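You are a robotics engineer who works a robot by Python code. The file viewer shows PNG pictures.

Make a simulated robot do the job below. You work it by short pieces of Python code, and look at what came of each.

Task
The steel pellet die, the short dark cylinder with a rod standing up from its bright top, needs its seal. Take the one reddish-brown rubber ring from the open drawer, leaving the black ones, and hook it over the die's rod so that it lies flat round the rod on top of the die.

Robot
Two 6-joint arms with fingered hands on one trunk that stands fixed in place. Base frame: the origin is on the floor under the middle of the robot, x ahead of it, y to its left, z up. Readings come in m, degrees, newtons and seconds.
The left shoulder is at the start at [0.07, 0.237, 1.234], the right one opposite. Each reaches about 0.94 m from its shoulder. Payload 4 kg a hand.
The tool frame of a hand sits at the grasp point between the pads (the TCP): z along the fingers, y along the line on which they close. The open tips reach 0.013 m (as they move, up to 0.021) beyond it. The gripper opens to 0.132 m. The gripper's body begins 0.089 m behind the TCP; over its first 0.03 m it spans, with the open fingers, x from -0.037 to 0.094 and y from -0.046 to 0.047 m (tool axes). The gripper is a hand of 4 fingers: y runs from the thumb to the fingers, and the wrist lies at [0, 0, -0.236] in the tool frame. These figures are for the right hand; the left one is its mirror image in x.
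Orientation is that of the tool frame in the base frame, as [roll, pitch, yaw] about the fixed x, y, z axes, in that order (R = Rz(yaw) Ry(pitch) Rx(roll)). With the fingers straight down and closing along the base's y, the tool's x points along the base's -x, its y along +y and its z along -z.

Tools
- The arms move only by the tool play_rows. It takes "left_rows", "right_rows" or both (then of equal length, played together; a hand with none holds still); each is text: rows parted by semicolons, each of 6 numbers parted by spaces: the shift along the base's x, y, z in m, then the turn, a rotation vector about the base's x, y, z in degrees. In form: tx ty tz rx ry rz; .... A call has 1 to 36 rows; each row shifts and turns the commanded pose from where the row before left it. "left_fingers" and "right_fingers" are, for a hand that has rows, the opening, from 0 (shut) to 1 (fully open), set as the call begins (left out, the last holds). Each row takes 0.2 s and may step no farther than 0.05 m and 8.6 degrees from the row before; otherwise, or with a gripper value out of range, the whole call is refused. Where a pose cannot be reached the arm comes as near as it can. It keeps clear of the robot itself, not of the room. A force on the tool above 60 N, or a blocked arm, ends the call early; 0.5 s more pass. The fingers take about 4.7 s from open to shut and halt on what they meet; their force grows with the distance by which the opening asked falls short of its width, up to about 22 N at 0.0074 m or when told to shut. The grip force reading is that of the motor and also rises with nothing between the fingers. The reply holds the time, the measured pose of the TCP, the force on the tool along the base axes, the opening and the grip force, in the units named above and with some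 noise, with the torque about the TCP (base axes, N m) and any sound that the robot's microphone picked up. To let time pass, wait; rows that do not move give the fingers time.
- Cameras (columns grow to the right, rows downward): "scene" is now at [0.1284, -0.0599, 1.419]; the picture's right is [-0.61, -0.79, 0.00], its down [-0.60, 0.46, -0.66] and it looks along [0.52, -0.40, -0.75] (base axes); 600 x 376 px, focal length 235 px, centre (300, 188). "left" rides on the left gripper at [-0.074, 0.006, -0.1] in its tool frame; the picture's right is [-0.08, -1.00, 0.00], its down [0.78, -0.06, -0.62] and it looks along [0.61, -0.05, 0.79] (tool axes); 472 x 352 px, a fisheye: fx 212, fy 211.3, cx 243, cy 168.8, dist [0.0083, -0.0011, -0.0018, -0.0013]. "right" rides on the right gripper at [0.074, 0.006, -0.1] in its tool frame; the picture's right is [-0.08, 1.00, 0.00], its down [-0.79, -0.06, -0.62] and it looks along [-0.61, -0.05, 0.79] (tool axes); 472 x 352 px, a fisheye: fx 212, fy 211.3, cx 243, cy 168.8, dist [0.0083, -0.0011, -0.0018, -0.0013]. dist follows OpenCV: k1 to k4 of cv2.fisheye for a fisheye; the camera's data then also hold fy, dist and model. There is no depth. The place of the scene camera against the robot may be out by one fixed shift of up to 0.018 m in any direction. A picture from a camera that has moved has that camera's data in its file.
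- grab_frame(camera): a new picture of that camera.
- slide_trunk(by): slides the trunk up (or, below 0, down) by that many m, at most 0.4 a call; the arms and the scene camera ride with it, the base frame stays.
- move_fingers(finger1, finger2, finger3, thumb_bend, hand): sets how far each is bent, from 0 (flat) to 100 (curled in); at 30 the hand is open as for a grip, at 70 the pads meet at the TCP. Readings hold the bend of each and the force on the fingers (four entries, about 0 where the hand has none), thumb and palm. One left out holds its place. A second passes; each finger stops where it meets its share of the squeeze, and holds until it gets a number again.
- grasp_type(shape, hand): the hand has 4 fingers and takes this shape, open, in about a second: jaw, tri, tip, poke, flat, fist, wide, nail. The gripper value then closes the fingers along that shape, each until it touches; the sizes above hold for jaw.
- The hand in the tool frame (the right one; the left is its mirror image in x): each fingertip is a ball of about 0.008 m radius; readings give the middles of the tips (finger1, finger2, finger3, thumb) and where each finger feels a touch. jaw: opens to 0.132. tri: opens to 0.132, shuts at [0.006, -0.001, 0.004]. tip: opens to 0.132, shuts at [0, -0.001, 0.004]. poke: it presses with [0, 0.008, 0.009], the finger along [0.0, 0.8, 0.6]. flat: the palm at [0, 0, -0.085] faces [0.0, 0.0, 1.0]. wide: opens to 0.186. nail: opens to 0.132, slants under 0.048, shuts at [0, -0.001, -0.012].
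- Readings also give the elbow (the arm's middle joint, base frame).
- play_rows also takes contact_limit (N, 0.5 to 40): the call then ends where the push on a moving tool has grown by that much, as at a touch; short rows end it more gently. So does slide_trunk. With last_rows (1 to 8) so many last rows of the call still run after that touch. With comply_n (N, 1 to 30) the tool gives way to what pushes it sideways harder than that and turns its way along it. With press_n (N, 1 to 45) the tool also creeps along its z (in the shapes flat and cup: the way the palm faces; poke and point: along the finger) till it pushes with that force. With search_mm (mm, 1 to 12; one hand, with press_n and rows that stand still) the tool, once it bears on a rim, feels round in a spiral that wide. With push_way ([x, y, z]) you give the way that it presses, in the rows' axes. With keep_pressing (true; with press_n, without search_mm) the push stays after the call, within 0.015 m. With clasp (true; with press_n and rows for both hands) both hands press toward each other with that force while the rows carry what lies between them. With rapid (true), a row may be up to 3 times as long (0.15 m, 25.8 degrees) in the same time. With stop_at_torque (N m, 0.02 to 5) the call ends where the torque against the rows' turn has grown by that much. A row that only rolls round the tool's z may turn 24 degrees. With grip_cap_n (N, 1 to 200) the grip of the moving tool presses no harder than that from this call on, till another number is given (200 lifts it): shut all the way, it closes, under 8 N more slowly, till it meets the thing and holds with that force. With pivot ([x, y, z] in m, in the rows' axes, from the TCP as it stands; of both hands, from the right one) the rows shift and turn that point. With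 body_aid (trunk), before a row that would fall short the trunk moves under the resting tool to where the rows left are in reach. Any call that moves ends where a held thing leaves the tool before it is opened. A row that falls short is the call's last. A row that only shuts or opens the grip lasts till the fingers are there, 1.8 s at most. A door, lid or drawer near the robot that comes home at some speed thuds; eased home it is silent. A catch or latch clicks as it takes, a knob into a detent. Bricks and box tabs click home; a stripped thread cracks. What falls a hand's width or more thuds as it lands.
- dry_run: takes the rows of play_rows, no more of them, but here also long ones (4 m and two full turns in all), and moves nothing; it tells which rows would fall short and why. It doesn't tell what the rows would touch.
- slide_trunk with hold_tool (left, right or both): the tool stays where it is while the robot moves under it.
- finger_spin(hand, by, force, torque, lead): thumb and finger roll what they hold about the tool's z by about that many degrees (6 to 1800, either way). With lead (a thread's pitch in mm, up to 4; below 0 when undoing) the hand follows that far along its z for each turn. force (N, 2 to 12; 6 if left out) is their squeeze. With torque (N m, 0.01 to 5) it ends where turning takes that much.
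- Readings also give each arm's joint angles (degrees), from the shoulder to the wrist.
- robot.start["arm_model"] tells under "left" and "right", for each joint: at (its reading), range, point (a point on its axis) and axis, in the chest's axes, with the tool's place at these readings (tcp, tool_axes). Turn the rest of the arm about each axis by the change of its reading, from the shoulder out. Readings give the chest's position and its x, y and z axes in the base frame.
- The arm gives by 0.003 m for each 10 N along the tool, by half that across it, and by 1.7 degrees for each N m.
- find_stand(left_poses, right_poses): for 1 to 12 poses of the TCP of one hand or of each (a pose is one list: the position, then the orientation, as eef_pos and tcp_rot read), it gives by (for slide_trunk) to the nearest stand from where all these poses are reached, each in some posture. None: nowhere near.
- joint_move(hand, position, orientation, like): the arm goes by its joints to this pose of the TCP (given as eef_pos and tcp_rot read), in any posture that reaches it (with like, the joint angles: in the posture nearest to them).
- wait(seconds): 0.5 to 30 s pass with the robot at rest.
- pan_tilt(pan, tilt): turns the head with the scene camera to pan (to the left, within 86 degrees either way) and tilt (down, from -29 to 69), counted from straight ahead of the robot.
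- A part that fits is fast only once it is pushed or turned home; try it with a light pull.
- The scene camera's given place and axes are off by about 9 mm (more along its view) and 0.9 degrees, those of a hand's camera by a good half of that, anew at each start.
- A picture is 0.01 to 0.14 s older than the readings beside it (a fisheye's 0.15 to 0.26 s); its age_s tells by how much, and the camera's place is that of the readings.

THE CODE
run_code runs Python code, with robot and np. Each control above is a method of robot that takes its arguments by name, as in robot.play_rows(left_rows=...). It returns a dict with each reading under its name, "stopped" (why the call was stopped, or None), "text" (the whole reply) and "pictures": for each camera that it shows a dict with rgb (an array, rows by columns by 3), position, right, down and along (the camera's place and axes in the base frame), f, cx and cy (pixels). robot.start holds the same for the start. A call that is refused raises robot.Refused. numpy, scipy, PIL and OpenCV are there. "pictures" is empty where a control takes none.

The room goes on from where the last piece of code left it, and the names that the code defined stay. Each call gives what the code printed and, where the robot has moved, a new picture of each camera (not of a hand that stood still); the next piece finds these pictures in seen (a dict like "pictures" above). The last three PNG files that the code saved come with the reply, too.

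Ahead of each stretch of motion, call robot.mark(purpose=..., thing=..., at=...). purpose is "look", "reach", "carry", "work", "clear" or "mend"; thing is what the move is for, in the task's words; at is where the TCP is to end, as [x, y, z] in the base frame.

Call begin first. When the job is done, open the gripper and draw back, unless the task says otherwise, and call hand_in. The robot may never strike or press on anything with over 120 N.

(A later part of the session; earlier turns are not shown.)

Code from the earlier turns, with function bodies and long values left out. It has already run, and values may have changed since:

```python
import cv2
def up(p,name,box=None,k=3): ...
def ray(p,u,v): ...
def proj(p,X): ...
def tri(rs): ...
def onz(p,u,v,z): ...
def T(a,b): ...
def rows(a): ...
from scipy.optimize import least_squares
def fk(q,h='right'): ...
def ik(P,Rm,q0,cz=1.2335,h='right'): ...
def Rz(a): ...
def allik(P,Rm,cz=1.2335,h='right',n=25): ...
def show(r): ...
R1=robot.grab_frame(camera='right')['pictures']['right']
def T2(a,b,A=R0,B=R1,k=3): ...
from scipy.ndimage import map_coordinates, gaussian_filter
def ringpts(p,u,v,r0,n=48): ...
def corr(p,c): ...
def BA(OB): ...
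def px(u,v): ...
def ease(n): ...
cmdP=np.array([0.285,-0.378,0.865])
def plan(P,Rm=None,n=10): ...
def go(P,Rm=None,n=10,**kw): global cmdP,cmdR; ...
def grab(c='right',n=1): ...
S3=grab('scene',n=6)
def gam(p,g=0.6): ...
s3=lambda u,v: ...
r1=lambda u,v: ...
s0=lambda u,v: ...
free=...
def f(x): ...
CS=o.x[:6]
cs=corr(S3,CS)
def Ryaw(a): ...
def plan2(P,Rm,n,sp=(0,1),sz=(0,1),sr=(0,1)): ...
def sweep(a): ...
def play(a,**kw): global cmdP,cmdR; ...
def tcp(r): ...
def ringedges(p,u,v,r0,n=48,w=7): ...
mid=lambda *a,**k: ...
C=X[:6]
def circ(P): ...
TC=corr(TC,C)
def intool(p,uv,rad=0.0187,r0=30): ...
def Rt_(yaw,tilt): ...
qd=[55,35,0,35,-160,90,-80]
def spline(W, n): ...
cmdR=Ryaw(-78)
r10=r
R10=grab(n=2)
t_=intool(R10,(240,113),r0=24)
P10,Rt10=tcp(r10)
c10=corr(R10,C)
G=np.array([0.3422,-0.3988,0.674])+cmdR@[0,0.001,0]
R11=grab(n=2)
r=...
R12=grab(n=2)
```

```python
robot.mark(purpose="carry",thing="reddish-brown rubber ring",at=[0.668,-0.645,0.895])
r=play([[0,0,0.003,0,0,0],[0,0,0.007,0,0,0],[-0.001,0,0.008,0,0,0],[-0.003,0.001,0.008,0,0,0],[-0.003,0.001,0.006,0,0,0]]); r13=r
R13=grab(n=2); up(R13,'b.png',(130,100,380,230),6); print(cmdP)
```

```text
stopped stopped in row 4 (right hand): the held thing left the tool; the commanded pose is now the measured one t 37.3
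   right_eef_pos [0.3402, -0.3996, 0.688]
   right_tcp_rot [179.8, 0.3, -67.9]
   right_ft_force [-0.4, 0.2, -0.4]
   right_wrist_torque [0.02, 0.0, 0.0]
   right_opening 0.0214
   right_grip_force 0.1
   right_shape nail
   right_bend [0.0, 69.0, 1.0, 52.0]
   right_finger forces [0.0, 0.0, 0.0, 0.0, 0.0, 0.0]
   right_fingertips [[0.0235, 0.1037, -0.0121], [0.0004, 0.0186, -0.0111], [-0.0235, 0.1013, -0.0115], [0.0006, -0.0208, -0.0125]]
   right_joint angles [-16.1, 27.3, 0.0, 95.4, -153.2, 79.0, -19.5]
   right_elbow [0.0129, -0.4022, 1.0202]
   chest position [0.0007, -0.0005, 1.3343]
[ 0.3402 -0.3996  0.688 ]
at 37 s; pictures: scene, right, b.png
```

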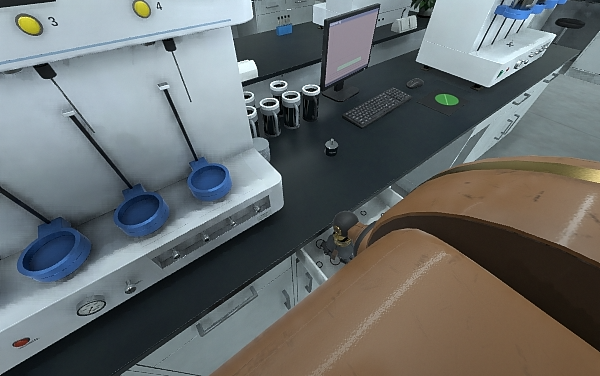

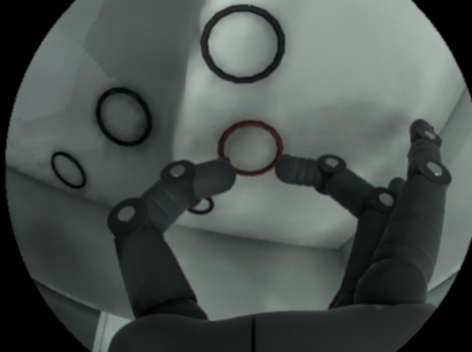

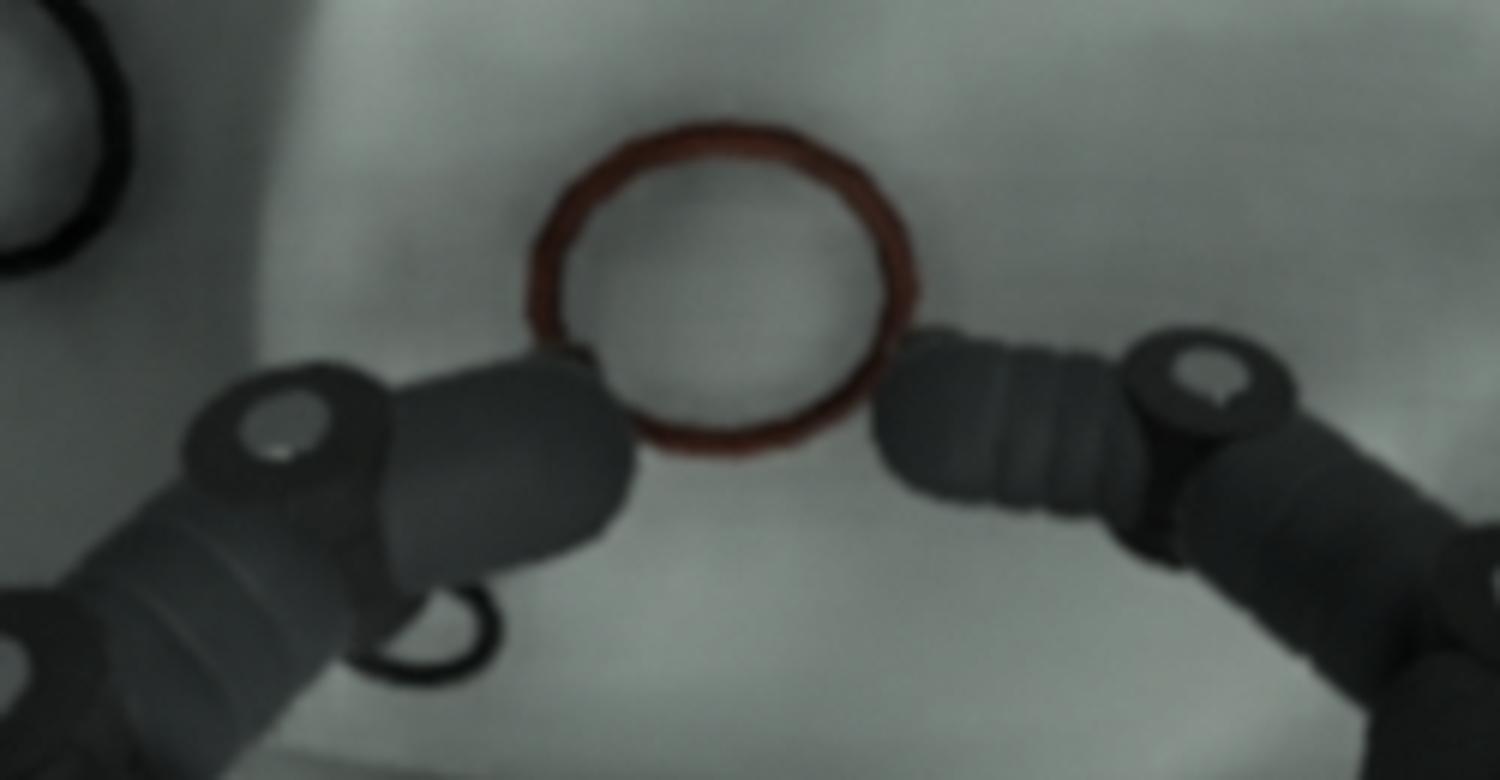

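```python
R13=grab(n=2)
m=mid(R13,250,148,29); m=m[m[:,1]<154]
m2=mid(R13,250,148,29); m=np.r_[m,m2[m2[:,1]>169]]
o=least_squares(lambda x:np.linalg.norm(np.array([onz(TC,*q,x[2]) for q in m])[:,:2]-x[:2],axis=1)-0.0187,[0,0,0.001],x_scale=0.01,loss='soft_l1',f_scale=0.0003); t_=o.x
cmdR=tcp(r13)[1]; print(t_,cmdP+cmdR@t_,o.fun.std())
G=cmdP+cmdR@(t_+[0,0.001,0]); G[2]=0.672
assert np.linalg.norm(G[:2]-[0.343,-0.399])<0.006
robot.mark(purpose="mend",thing="reddish-brown rubber ring",at=[float(G[0]),float(G[1]),0.6685])
r=play(plan2(G,Ryaw(-68),8,sp=(0,0.7),sz=(0.2,1)),right_fingers=0.047/0.132); r14=r
R14=grab(n=2); up(R14,'b.png',(130,100,380,230),6); print(intool(R14,(255,157)))
```

```text
[ 0.     -0.0027  0.0102] [ 0.3427 -0.3985  0.6778] 0.00019697283018920995
stopped None t 39.7
   right_eef_pos [0.3422, -0.3986, 0.6724]
   right_tcp_rot [-179.9, -0.1, -67.8]
   right_ft_force [0.5, 0.4, 0.2]
   right_wrist_torque [-0.02, 0.0, 0.02]
   right_opening 0.0475
   right_grip_force 0.1
   right_shape nail
   right_bend [0.0, 59.0, 1.0, 42.0]
   right_finger forces [0.1, 0.1, 0.1, 0.0, 0.1, 0.0]
   right_fingertips [[0.0235, 0.1037, -0.0121], [-0.0003, 0.031, -0.0094], [-0.0235, 0.1013, -0.0115], [0.0007, -0.0328, -0.0126]]
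   right_joint angles [-15.2, 25.5, 0.0, 92.4, -154.9, 76.9, -21.0]
   right_elbow [0.0122, -0.3922, 1.0151]
   chest position [0.0007, -0.0004, 1.3343]
[ 0.0008 -0.0017 -0.0008]
at 40 s; pictures: scene, right, b.png
```

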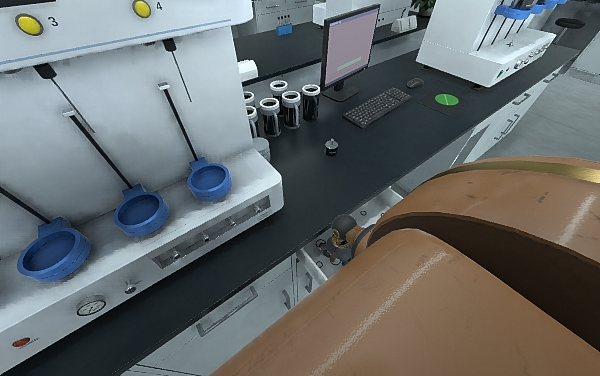

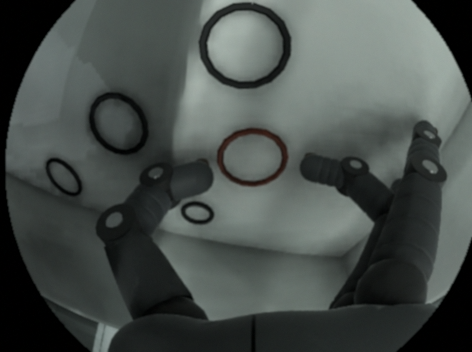

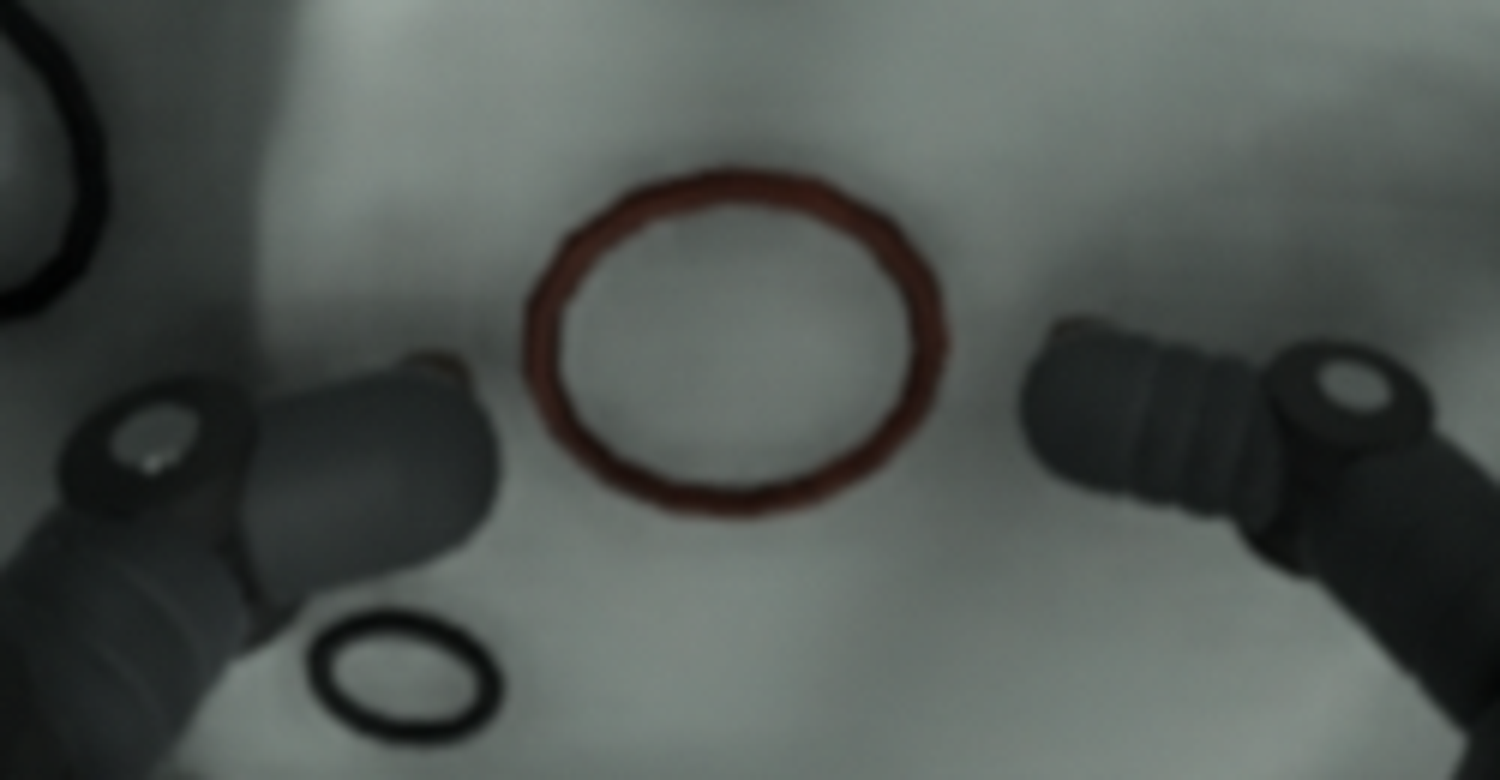

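```python
r=play([[0.0002,-0.0005,-0.001,0,0,0]]+[[0]*6]*6,press_n=3)
if r['right_finger forces'][1]+r['right_finger forces'][4]>1.2:
    r=play([[0]*6]*8,press_n=3,grip_cap_n=2,right_fingers=0); r15=r
R15=grab(n=2); up(R15,'b.png',(130,100,380,230),6)
```

```text
stopped None t 41.2
   right_eef_pos [0.3431, -0.3989, 0.6685]
   right_tcp_rot [-179.9, -0.1, -67.8]
   right_ft_force [-0.4, 0.9, 2.8]
   right_mean force [-0.08, 0.2, 1.62]
   right_wrist_torque [-0.01, 0.09, -0.03]
   right_opening 0.0482
   right_grip_force 0.1
   right_shape nail
   right_bend [0.0, 60.0, 1.0, 42.0]
   right_finger forces [0.0, 3.0, 0.0, 0.1, 0.1, 0.0]
   right_fingertips [[0.0235, 0.1037, -0.0121], [0.0003, 0.0307, -0.0106], [-0.0235, 0.1013, -0.0115], [0.0007, -0.0328, -0.0126]]
   right_touch [None, [-0.0009, 0.0272, -0.0027], None, None]
   right_joint angles [-14.8, 25.2, 0.0, 91.5, -155.1, 76.5, -21.4]
   right_elbow [0.0177, -0.3902, 1.0134]
   chest position [0.0005, -0.0001, 1.3343]
stopped None t 43.8
   right_eef_pos [0.3411, -0.3991, 0.6694]
   right_tcp_rot [179.6, -0.1, -68.0]
   right_ft_force [-0.6, -0.9, 3.9]
   right_mean force [-1.08, -0.6, 3.57]
   right_wrist_torque [-0.09, 0.27, 0.0]
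   right_opening 0.0254
   right_grip_force 1.5
   right_shape nail
   right_bend [7.0, 69.0, 6.0, 50.0]
   right_finger forces [1.7, 0.6, 1.5, 0.1, 0.8, 0.0]
   right_fingertips [[0.0236, 0.0981, -0.0085], [0.0, 0.019, -0.0116], [-0.0226, 0.0979, -0.0077], [-0.0001, -0.0233, -0.0134]]
   right_touch [[0.0234, 0.0984, -0.0015], [0.0, 0.0122, -0.0123], [-0.0242, 0.0974, -0.002], [0.0015, -0.0164, -0.0051]]
   right_joint angles [-14.7, 25.2, 0.0, 91.5, -155.3, 77.0, -21.4]
   right_elbow [0.0167, -0.3924, 1.0118]
   chest position [0.0003, -0.0001, 1.3343]
at 44 s; pictures: scene, right, b.png
```

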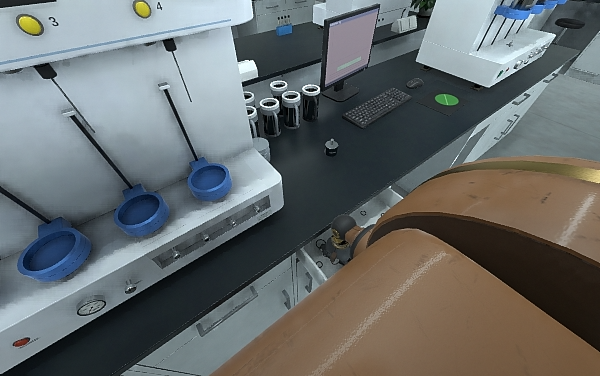

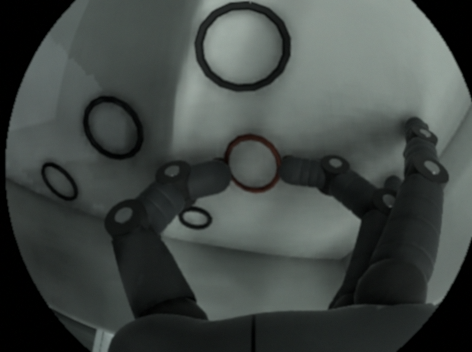

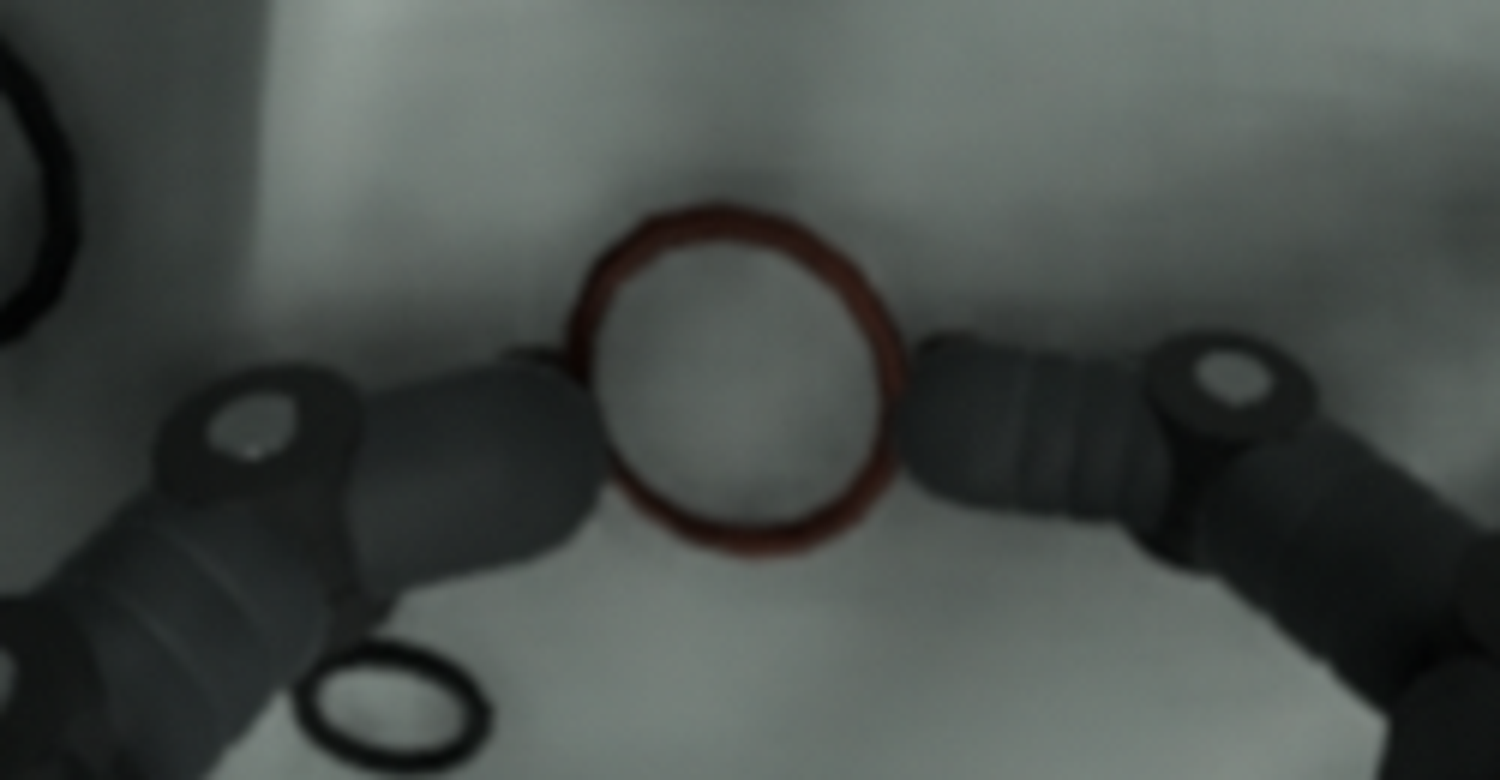

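```python
robot.mark(purpose="carry",thing="reddish-brown rubber ring",at=[0.668,-0.645,0.895])
r=play([[0,0,0.001,0,0,0],[0,0,0.002,0,0,0],[0,0,0.005,0,0,0],[0,0,0.008,0,0,0],[-0.002,0.001,0.008,0,0,0],[-0.003,0.001,0.006,0,0,0]]); r16=r
R16=grab(n=2); up(R16,'b.png',(130,100,380,230),6); print(cmdP)
```

```text
stopped None t 45.4
   right_eef_pos [0.337, -0.3966, 0.6979]
   right_tcp_rot [-179.9, -0.3, -67.8]
   right_ft_force [-0.3, 0.0, -0.1]
   right_wrist_torque [0.01, -0.04, -0.02]
   right_opening 0.0205
   right_grip_force 1.8
   right_shape nail
   right_bend [9.0, 71.0, 9.0, 52.0]
   right_finger forces [0.0, 1.0, 0.1, 0.1, 1.0, 0.0]
   right_fingertips [[0.0226, 0.0951, -0.0065], [0.0001, 0.0174, -0.011], [-0.0227, 0.0946, -0.0062], [-0.0002, -0.0213, -0.0125]]
   right_touch [None, [-0.0003, 0.0098, -0.0085], None, [-0.001, -0.0149, -0.0041]]
   right_joint angles [-17.4, 27.9, 0.0, 98.2, -153.2, 79.8, -18.2]
   right_elbow [0.0044, -0.4038, 1.0211]
   chest position [0.0006, -0.0005, 1.3343]
[ 0.3361 -0.3971  0.6994]
at 45 s; pictures: scene, right, b.png
```

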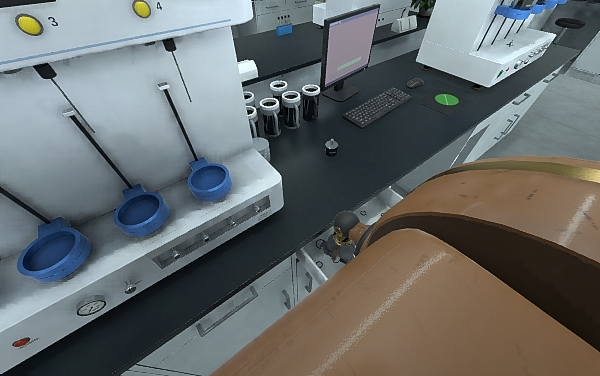

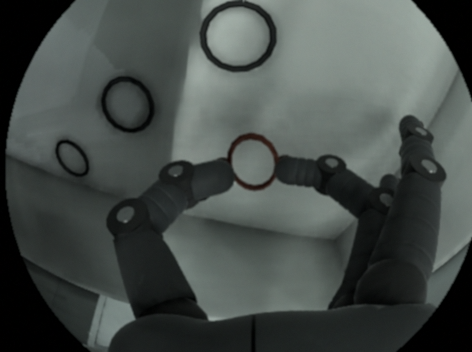

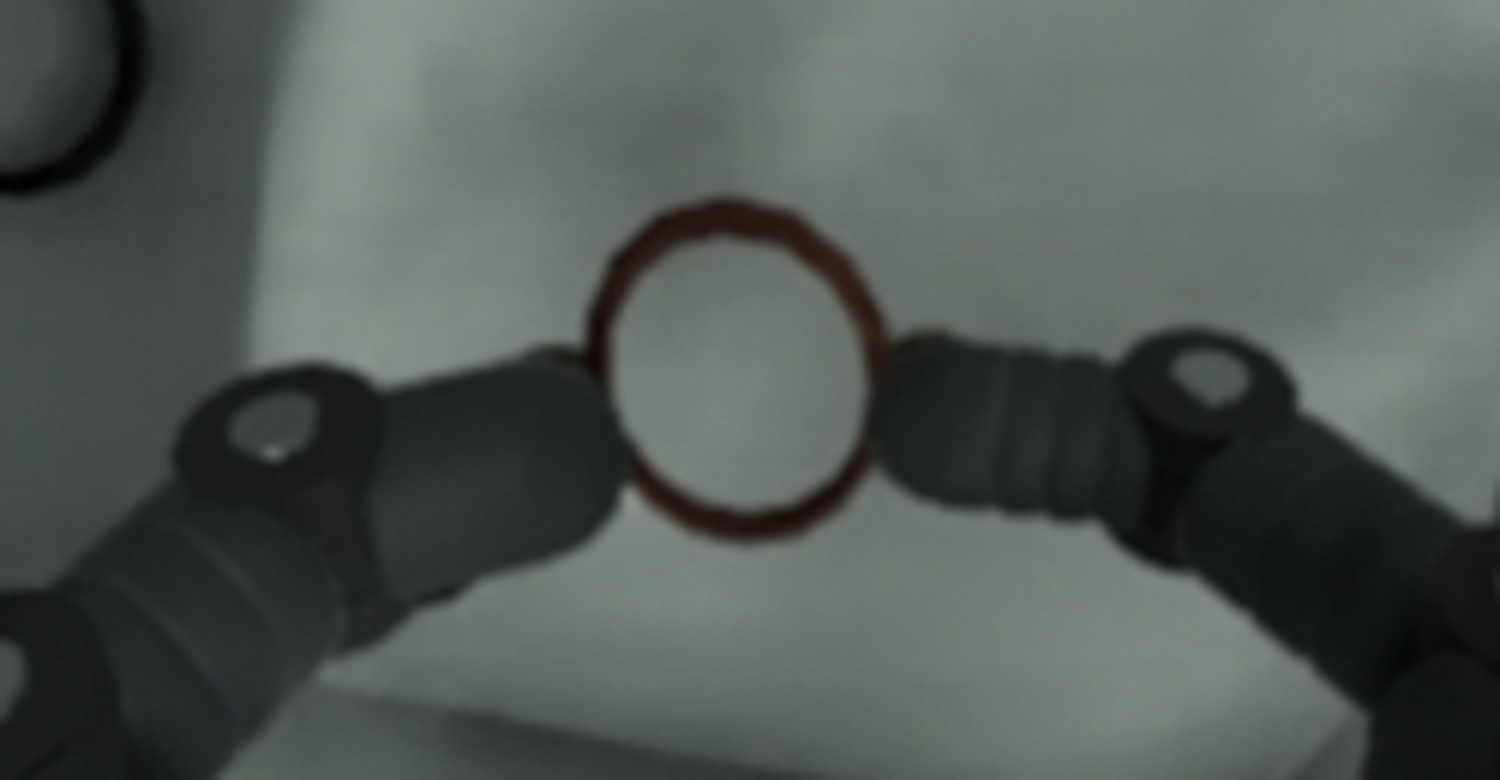

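```python
r=robot.wait(seconds=2); show(r)
R17=grab(n=2); up(R17,'b.png',(130,100,380,230),6)
cmdR=Ryaw(-68)
a2,Q2=spline([list(cmdP)+[-68,0],[0.328,-0.393,0.73,-65,0],[0.321,-0.388,0.77,-58,0],[0.320,-0.385,0.83,-50,0],[0.345,-0.395,0.90,-42,2],[0.44,-0.465,0.95,-34,7],[0.55,-0.555,0.968,-34,12],[0.625,-0.614,0.965,-34,16]],32)
print(robot.dry_run(right_rows=rows(a2))['text'], np.abs(np.array(a2)).max(0))
```

```text
stopped None t 47.4
   right_eef_pos [0.3371, -0.3967, 0.6975]
   right_tcp_rot [-180.0, -0.2, -67.8]
   right_ft_force [-0.6, -0.5, 0.1]
   right_mean force [-0.01, 0.02, -0.05]
   right_wrist_torque [0.0, -0.02, 0.03]
   right_opening 0.0197
   right_grip_force 2.3
   right_shape nail
   right_bend [9.0, 71.0, 9.0, 52.0]
   right_finger forces [0.0, 1.1, 0.1, 0.1, 1.1, 0.0]
   right_fingertips [[0.0226, 0.0951, -0.0065], [-0.0006, 0.0156, -0.0127], [-0.0227, 0.0946, -0.0062], [-0.0003, -0.0212, -0.0123]]
   right_touch [None, [0.0001, 0.0097, -0.0099], None, [-0.002, -0.014, -0.004]]
   right_joint angles [-17.3, 27.9, 0.0, 98.1, -153.2, 79.8, -18.2]
   right_elbow [0.0044, -0.4038, 1.0211]
   chest position [0.0007, -0.0005, 1.3343]
every row is in reach
right fingertips at the last pose, as now bent (base frame): [[0.591, -0.705, 0.976], [0.615, -0.626, 0.976], [0.554, -0.68, 0.963], [0.636, -0.595, 0.976]] [0.0225 0.0177 0.0251 0.6659 0.9073 3.1654]
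at 47 s; pictures: scene, b.png
```

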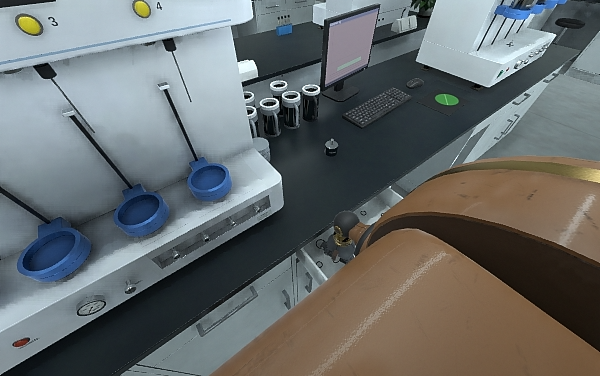

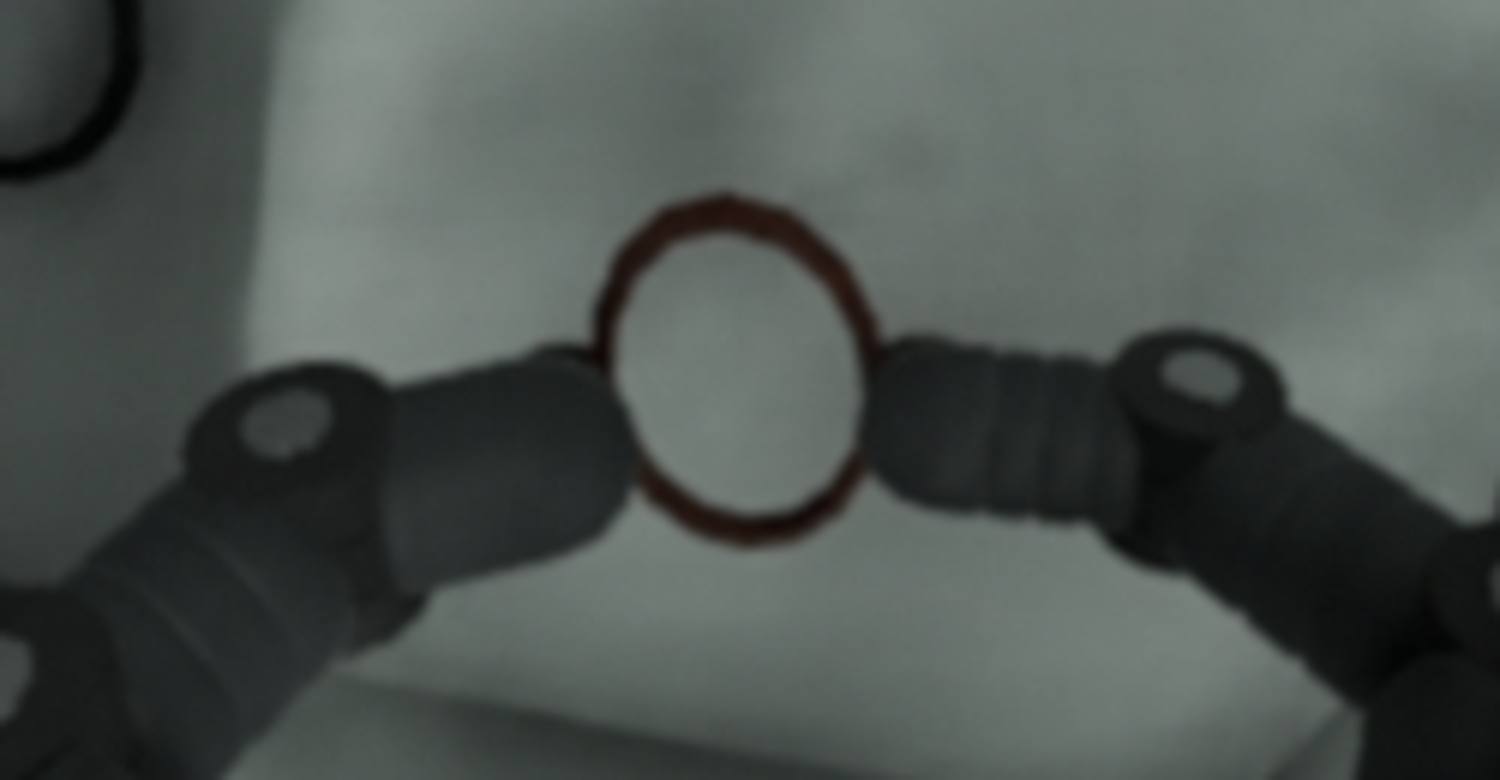

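```python
robot.mark(purpose="carry",thing="reddish-brown rubber ring",at=[0.668,-0.645,0.895])
r=play(a2); r18=r
R18=grab(n=2); S18=grab('scene',2); up(R18,'b.png',k=3); up(gam(S18),'a.png',(280,70,400,180),8); print(cmdP)
```

```text
stopped None t 54.1
   right_eef_pos [0.6274, -0.6141, 0.9636]
   right_tcp_rot [-179.9, -16.0, -34.1]
   right_ft_force [0.1, 0.0, 0.3]
   right_wrist_torque [0.0, 0.01, -0.01]
   right_opening 0.0161
   right_grip_force 1.6
   right_shape nail
   right_bend [9.0, 72.0, 9.0, 54.0]
   right_finger forces [0.0, 1.5, 0.0, 0.1, 1.6, 0.0]
   right_fingertips [[0.0226, 0.0951, -0.0065], [0.0, 0.0147, -0.0113], [-0.0227, 0.0946, -0.0062], [0.0, -0.0193, -0.0118]]
   right_touch [None, [0.0001, 0.0076, -0.0098], None, [-0.0015, -0.0132, -0.003]]
   right_joint angles [35.4, 39.9, 0.0, 64.9, -151.9, 89.8, -72.9]
   right_elbow [0.2552, -0.4662, 1.1327]
   chest position [0.0009, -0.0005, 1.3343]
[ 0.625 -0.614  0.965]
at 54 s; pictures: scene, right, b.png, a.png
```

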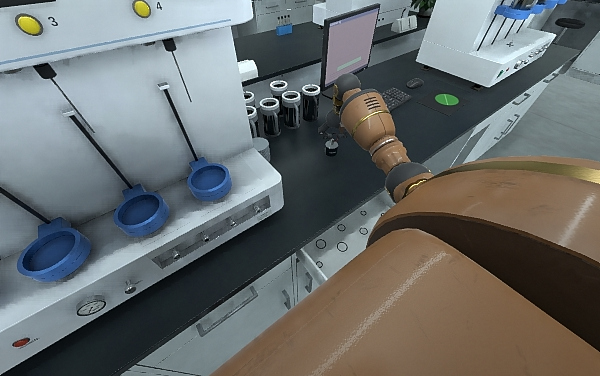

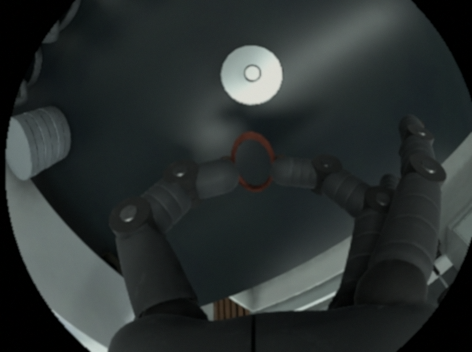

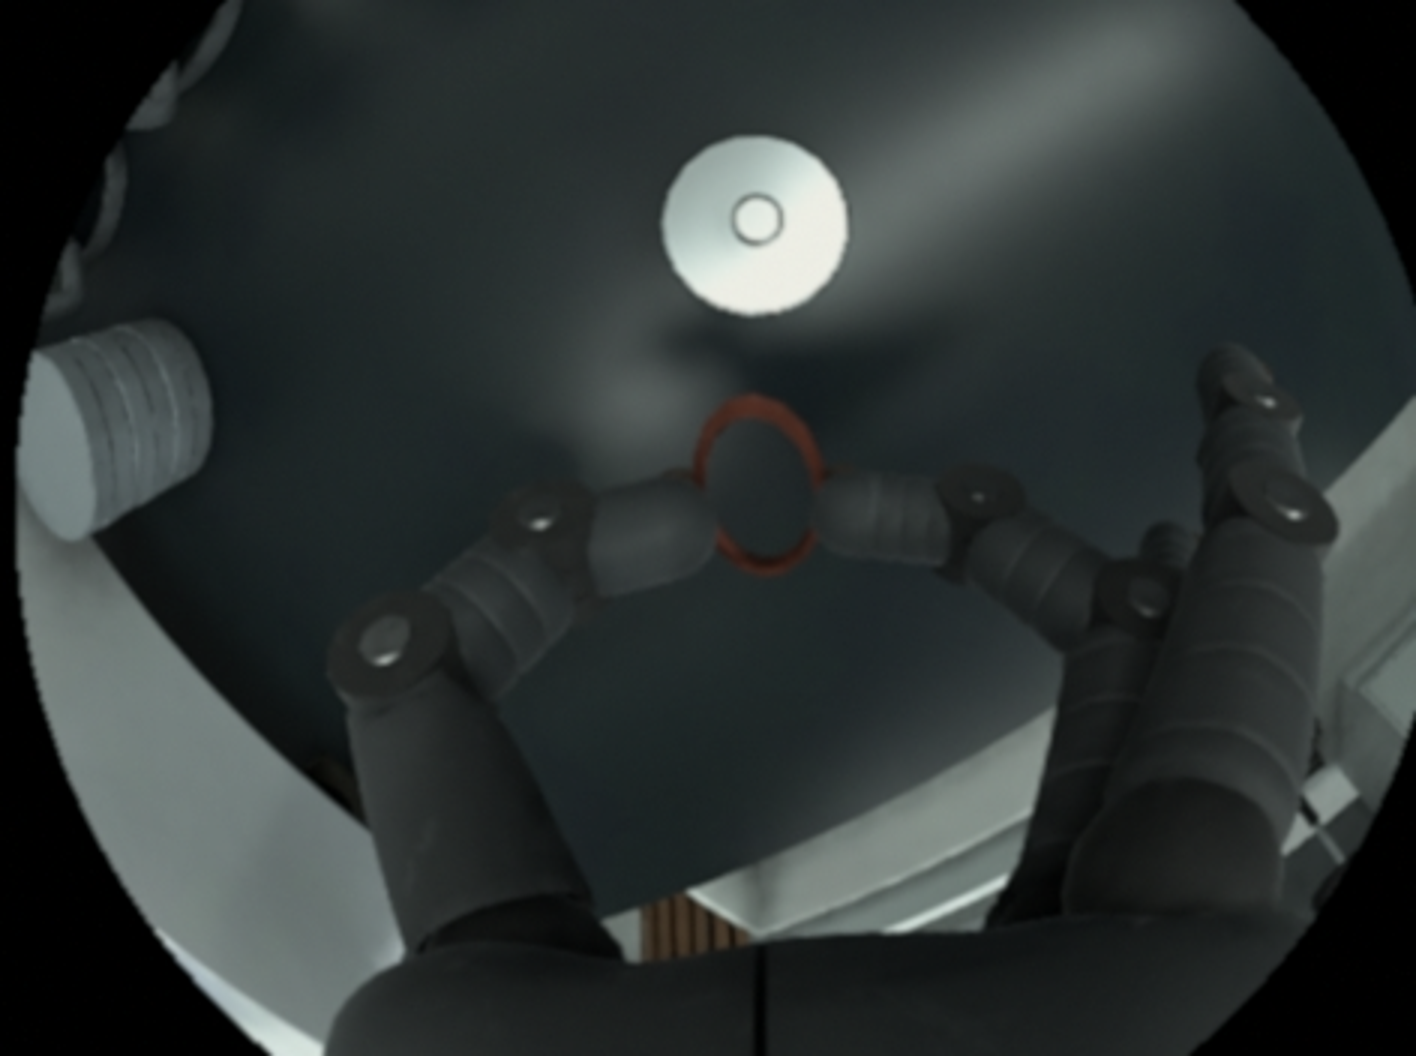

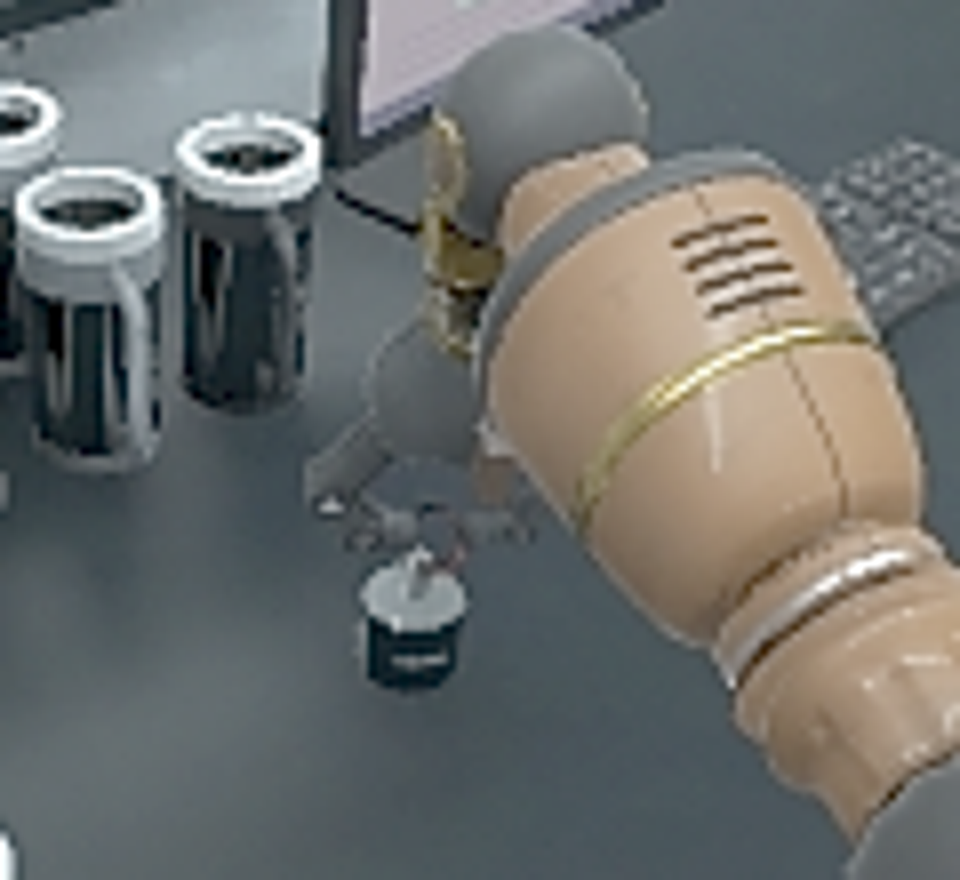

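```python
c18=corr(R18,C); c1=corr(R1,C); cs=corr(S3,CS)
def discedge(p,u,v,r0,n=72,w=7):
    g=p['rgb'].astype(float).mean(2); pts=[]
    for a in np.linspace(0,2*np.pi,n,endpoint=False):
        rr=np.arange(r0-w,r0+w,0.05); val=map_coordinates(g,[v+rr*np.sin(a),u+rr*np.cos(a)],order=3)
        i=np.gradient(gaussian_filter(val,10)).argmin(); pts.append([u+rr[i]*np.cos(a),v+rr[i]*np.sin(a)])
    return np.array(pts)
E18=discedge(R18,251.5,74.8,30.5); uvd=cv2.fitEllipse(E18.astype(np.float32))[0]; print(uvd)
print('top',tri([ray(c18,*uvd),ray(c1,*r1(1142,420))]),tri([ray(c18,*uvd),ray(cs,*free['dietop'][0][1])]))
pr=ringpts(R18,252.2,72.8,8); uvr=cv2.fitEllipse(pr.astype(np.float32)); print(uvr)
print('rod',tri([ray(c18,*uvr[0]),ray(c1,*r1(1124,466))]),tri([ray(c18,*uvr[0]),ray(cs,*free['rodtop'][0][1])]))
for z in (0.87,0.88,0.89): print(z,circ(np.array([onz(c18,*q,z) for q in E18])),circ(np.array([onz(c18,*q,z+0.025) for q in pr])))
for tl in (16,18,20,22):
    print(tl,[(q.round(0),round(e,4)) for q,e in [ik(np.array([0.677,-0.652,z]),Rt_(-34,tl),qd,1.3343) for z in (0.88,0.92)]])
up(gam(R18),'b.png',(190,35,320,205),7)
```

```text
(251.2223663330078, 74.58211517333984)
top (array([ 0.6677, -0.646 ,  0.8902]), [np.float64(0.0008437123577175376), np.float64(0.0008437123577174633)]) (array([ 0.6681, -0.6454,  0.8901]), [np.float64(0.00011060096070361793), np.float64(0.00011060096070355428)])
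((251.85281372070312, 72.66545104980469), (15.79156494140625, 16.24356460571289), 91.75395965576172)
rod (array([ 0.6678, -0.6462,  0.9162]), [np.float64(0.0008980673533128603), np.float64(0.0008980673533128464)]) (array([ 0.6682, -0.6456,  0.9151]), [np.float64(0.00010733382745329653), np.float64(0.00010733382745332135)])
0.87 (array([ 0.6688, -0.6464,  0.0295]), np.float64(0.00012867784840300727)) (array([ 0.669 , -0.6466,  0.0068]), np.float64(6.04862630798986e-05))
0.88 (array([ 0.6685, -0.6459,  0.0281]), np.float64(0.0001225221173812656)) (array([ 0.6687, -0.6461,  0.0065]), np.float64(5.7199635597768345e-05))
0.89 (array([ 0.6682, -0.6455,  0.0267]), np.float64(0.00011636638635950792)) (array([ 0.6683, -0.6456,  0.0061]), np.float64(5.391300811564322e-05))
16 [(array([  60.,   33.,    0.,   13., -164.,   61.,  -88.]), np.float64(0.0042)), (array([  56.,   34.,    0.,   26., -163.,   71.,  -86.]), np.float64(0.0))]
18 [(array([  57.,   33.,    0.,   17., -164.,   61.,  -87.]), np.float64(0.0)), (array([  52.,   34.,    0.,   33., -161.,   72.,  -84.]), np.float64(0.0))]
20 [(array([  51.,   33.,    0.,   27., -161.,   64.,  -85.]), np.float64(0.0)), (array([  48.,   35.,    0.,   38., -160.,   72.,  -83.]), np.float64(0.0))]
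22 [(array([  47.,   34.,    0.,   33., -160.,   64.,  -83.]), np.float64(0.0)), (array([  45.,   35.,    0.,   42., -159.,   71.,  -81.]), np.float64(0.0))]
at 54 s; pictures: b.png
```

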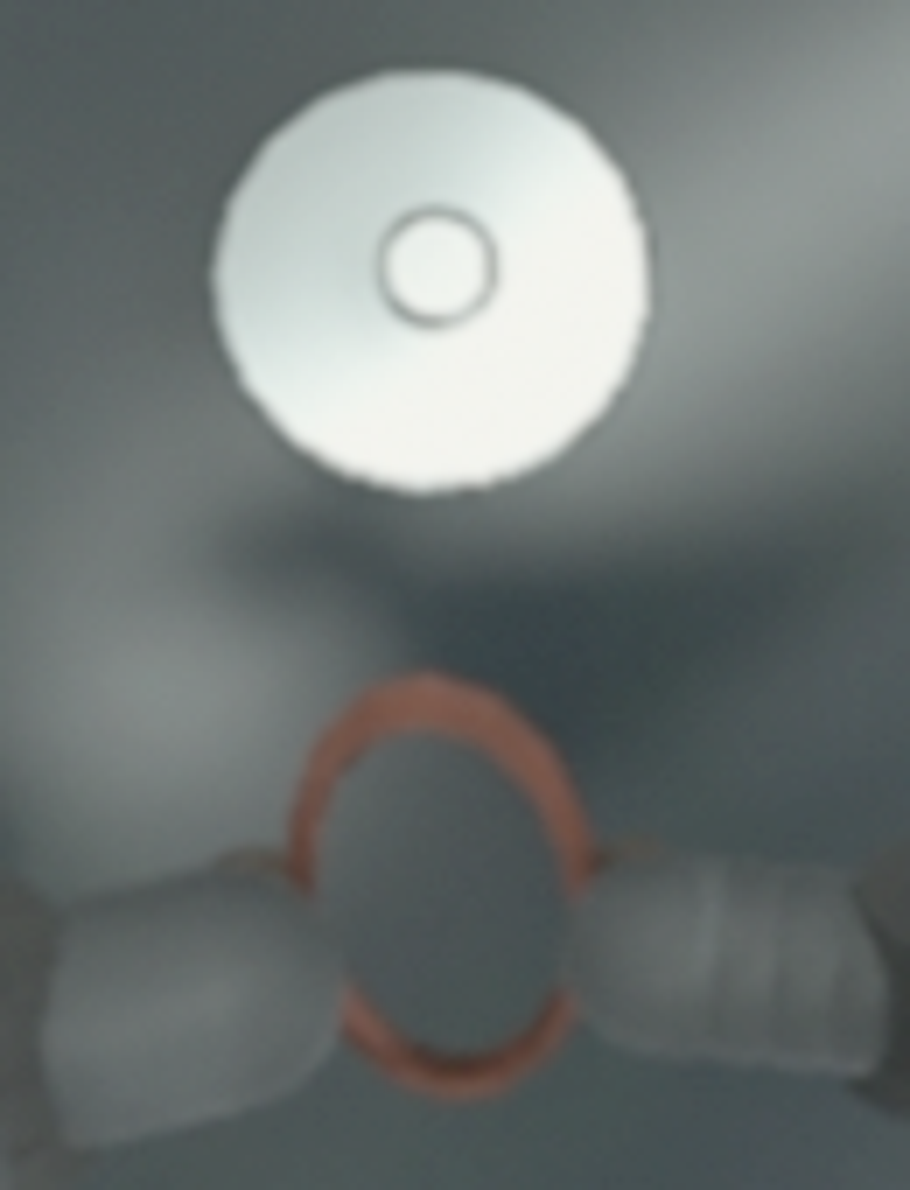

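```python
gapc=onz(TC,190+457/7-.5,35+957/7-.5,-0.0115); print('gap centre',gapc)
D=np.array([0.6682,-0.6455,0.890]); RD=Rt_(-34,16)
off=np.array([0,gapc[1],-0.0065])
G=np.r_[D[:2],0.928]-RD@off-np.array([0.0015,0,-0.001])
a=plan2(G,RD,9,sp=(0,0.8),sz=(0.1,1))
print(robot.dry_run(right_rows=rows(a+[[0,0,-0.033,0,0,0]]))['text'])
robot.mark(purpose="carry",thing="reddish-brown rubber ring",at=[0.668,-0.647,0.891])
r=play(a); r19=r
R19=grab(n=2); c19=corr(R19,C); up(gam(R19,0.8),'b.png',(190,100,320,220),9); print(cmdP)
print((proj(c19,D)-[190,100]+.5)*9,(proj(c19,D+[0,0,0.026])-[190,100]+.5)*9)
```

```text
gap centre [ 0.0004 -0.0007 -0.0115]
every row is in reach
right fingertips at the last pose, as now bent (base frame): [[0.633, -0.738, 0.901], [0.659, -0.658, 0.899], [0.597, -0.713, 0.888], [0.678, -0.63, 0.9]]
stopped None t 56.3
   right_eef_pos [0.6688, -0.648, 0.9214]
   right_tcp_rot [-179.9, -16.0, -34.1]
   right_ft_force [1.2, 0.6, 0.7]
   right_wrist_torque [0.0, 0.0, -0.01]
   right_opening 0.0161
   right_grip_force 1.7
   right_shape nail
   right_bend [9.0, 72.0, 9.0, 54.0]
   right_finger forces [0.0, 1.7, 0.0, 0.0, 1.6, 0.0]
   right_fingertips [[0.0226, 0.0951, -0.0065], [0.0, 0.0147, -0.0113], [-0.0227, 0.0946, -0.0062], [0.0, -0.0193, -0.0118]]
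   right_touch [None, [0.0001, 0.0083, -0.0109], None, [-0.0008, -0.0134, -0.0036]]
   right_joint angles [51.1, 34.7, 0.0, 34.4, -160.7, 74.8, -83.7]
   right_elbow [0.3179, -0.4431, 1.1714]
   chest position [0.0008, -0.0006, 1.3343]
[ 0.6678 -0.6471  0.9228]
[571.8289 439.8404] [580.1437 553.4426]
at 56 s; pictures: scene, right, b.png
```

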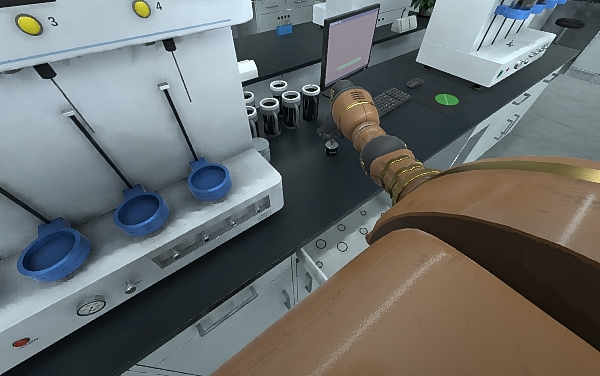

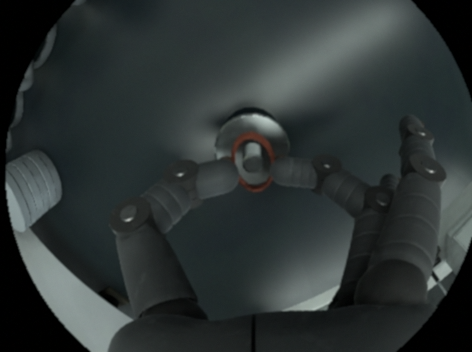

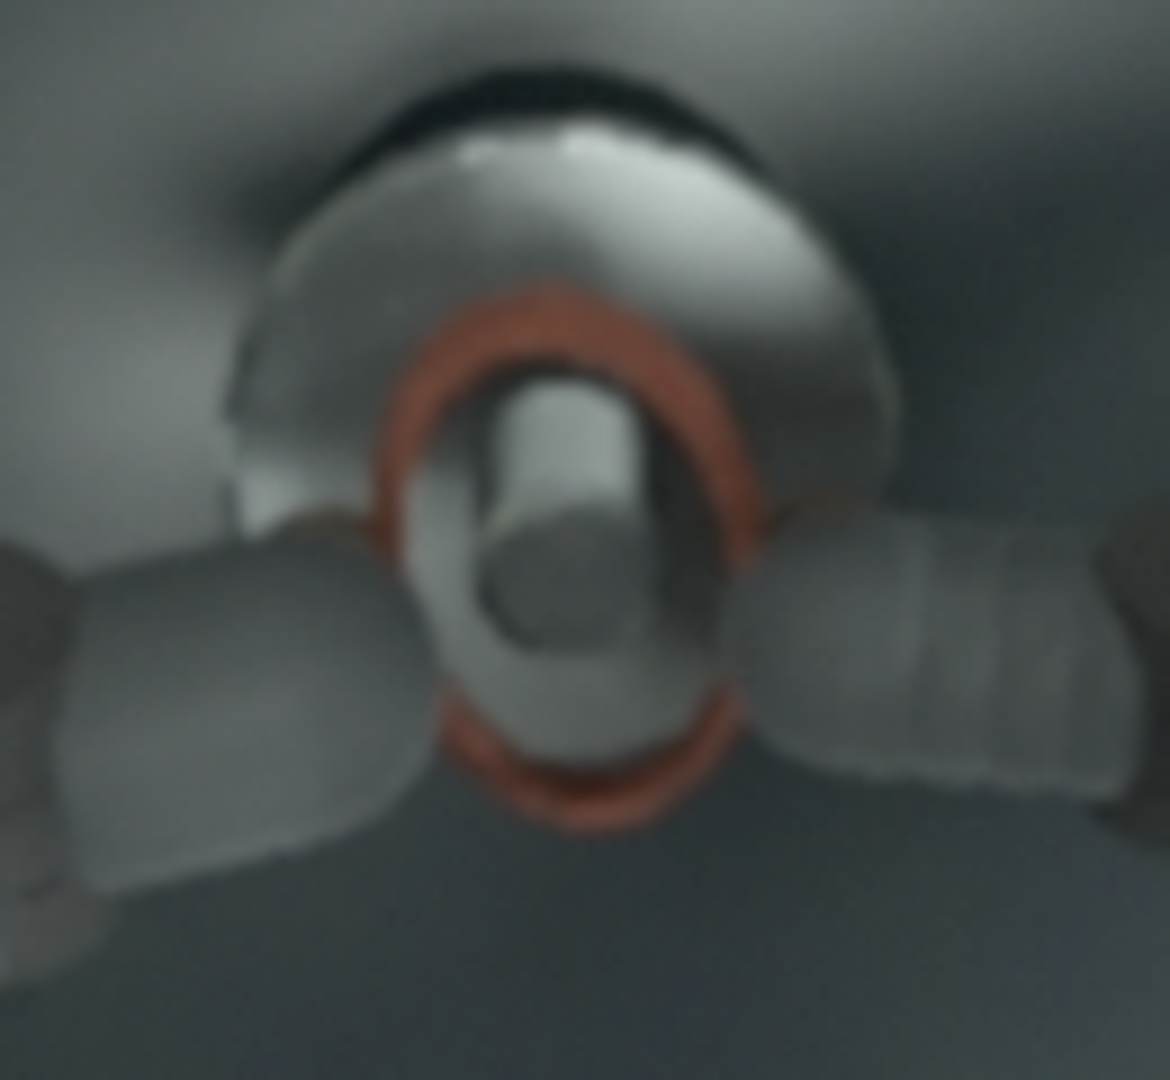

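```python
z9=lambda u,v:(190+u/9-.5,100+v/9-.5)
# camera relative to TCP, in base axes
P19,Rt19=tcp(r19)
def relcam(Rm):
    q=dict(TC)
    for k in ('position','right','down','along'): q[k]=Rm@TC[k]
    return q
rc=relcam(Rt19)
E=[z9(*q) for q in [(228,430),(240,345),(285,252),(370,175),(470,135),(580,120),(700,148),(790,205),(860,290),(895,380),(898,440),(240,530)]]
for z in (-0.028,-0.031,-0.034): print(z,circ(np.array([onz(rc,*q,z) for q in E])),'rodtop',onz(rc,*z9(568,574),z+0.026),onz(rc,*z9(568,574),z+0.03))
print('ring centre',Rt19@off,'gap',Rt19@gapc)
rc18=relcam(tcp(r18)[1]); 
for z in (-0.070,-0.073,-0.076): print(z,circ(np.array([onz(rc18,*q,z) for q in E18])))
```

```text
-0.028 (array([-0.0019,  0.0031,  0.0267]), np.float64(0.00015145242587996676)) rodtop [-0.0018  0.0031 -0.002 ] [-0.0005  0.0023  0.002 ]
-0.031 (array([-0.0027,  0.0036,  0.0273]), np.float64(0.00015461715446266804)) rodtop [-0.0027  0.0038 -0.005 ] [-0.0015  0.0029 -0.001 ]
-0.034 (array([-0.0035,  0.0042,  0.0279]), np.float64(0.0001577818830453677)) rodtop [-0.0037  0.0045 -0.008 ] [-0.0024  0.0036 -0.004 ]
ring centre [-0.0011  0.0016  0.0062] gap [-0.0019  0.0021  0.0112]
-0.07 (array([ 0.0413, -0.0309,  0.0262]), np.float64(0.0001139311962609253))
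-0.073 (array([ 0.0414, -0.031 ,  0.0266]), np.float64(0.00011577306305661225))
-0.076 (array([ 0.0415, -0.0312,  0.0271]), np.float64(0.00011761492985229899))
at 56 s; pictures: none, as the robot has not moved
```

```python
G=cmdP+[-0.0005,0.0013,-0.0265]
robot.mark(purpose="carry",thing="reddish-brown rubber ring",at=[float(x) for x in G])
r=play(plan2(G,RD,9,sp=(0,0.3),sz=(0.05,1)),contact_limit=3); r20=r
R20=grab(n=2); up(gam(R20,0.8),'b.png',(190,100,320,220),9); print(cmdP)
```

```text
stopped stopped in row 6 (right hand): the held thing left the tool; the commanded pose is now the measured one t 57.7
   right_eef_pos [0.6696, -0.6475, 0.9079]
   right_tcp_rot [-179.9, -16.0, -34.2]
   right_ft_force [-1.7, -2.2, 0.5]
   right_wrist_torque [0.04, 0.0, -0.02]
   right_opening 0.0148
   right_grip_force 1.6
   right_shape nail
   right_bend [9.0, 72.0, 9.0, 54.0]
   right_finger forces [0.0, 2.5, 0.0, 0.0, 0.2, 0.0]
   right_fingertips [[0.0226, 0.0951, -0.0065], [-0.0005, 0.0141, -0.0106], [-0.0227, 0.0946, -0.0062], [0.0001, -0.0181, -0.0133]]
   right_touch [None, [0.0003, 0.0083, -0.0102], None, None]
   right_joint angles [51.4, 34.2, 0.0, 31.7, -161.1, 72.5, -84.2]
   right_elbow [0.3228, -0.4385, 1.1706]
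   chest position [0.0004, -0.0008, 1.3343]
[ 0.6696 -0.6475  0.9079]
at 58 s; pictures: scene, right, b.png
```

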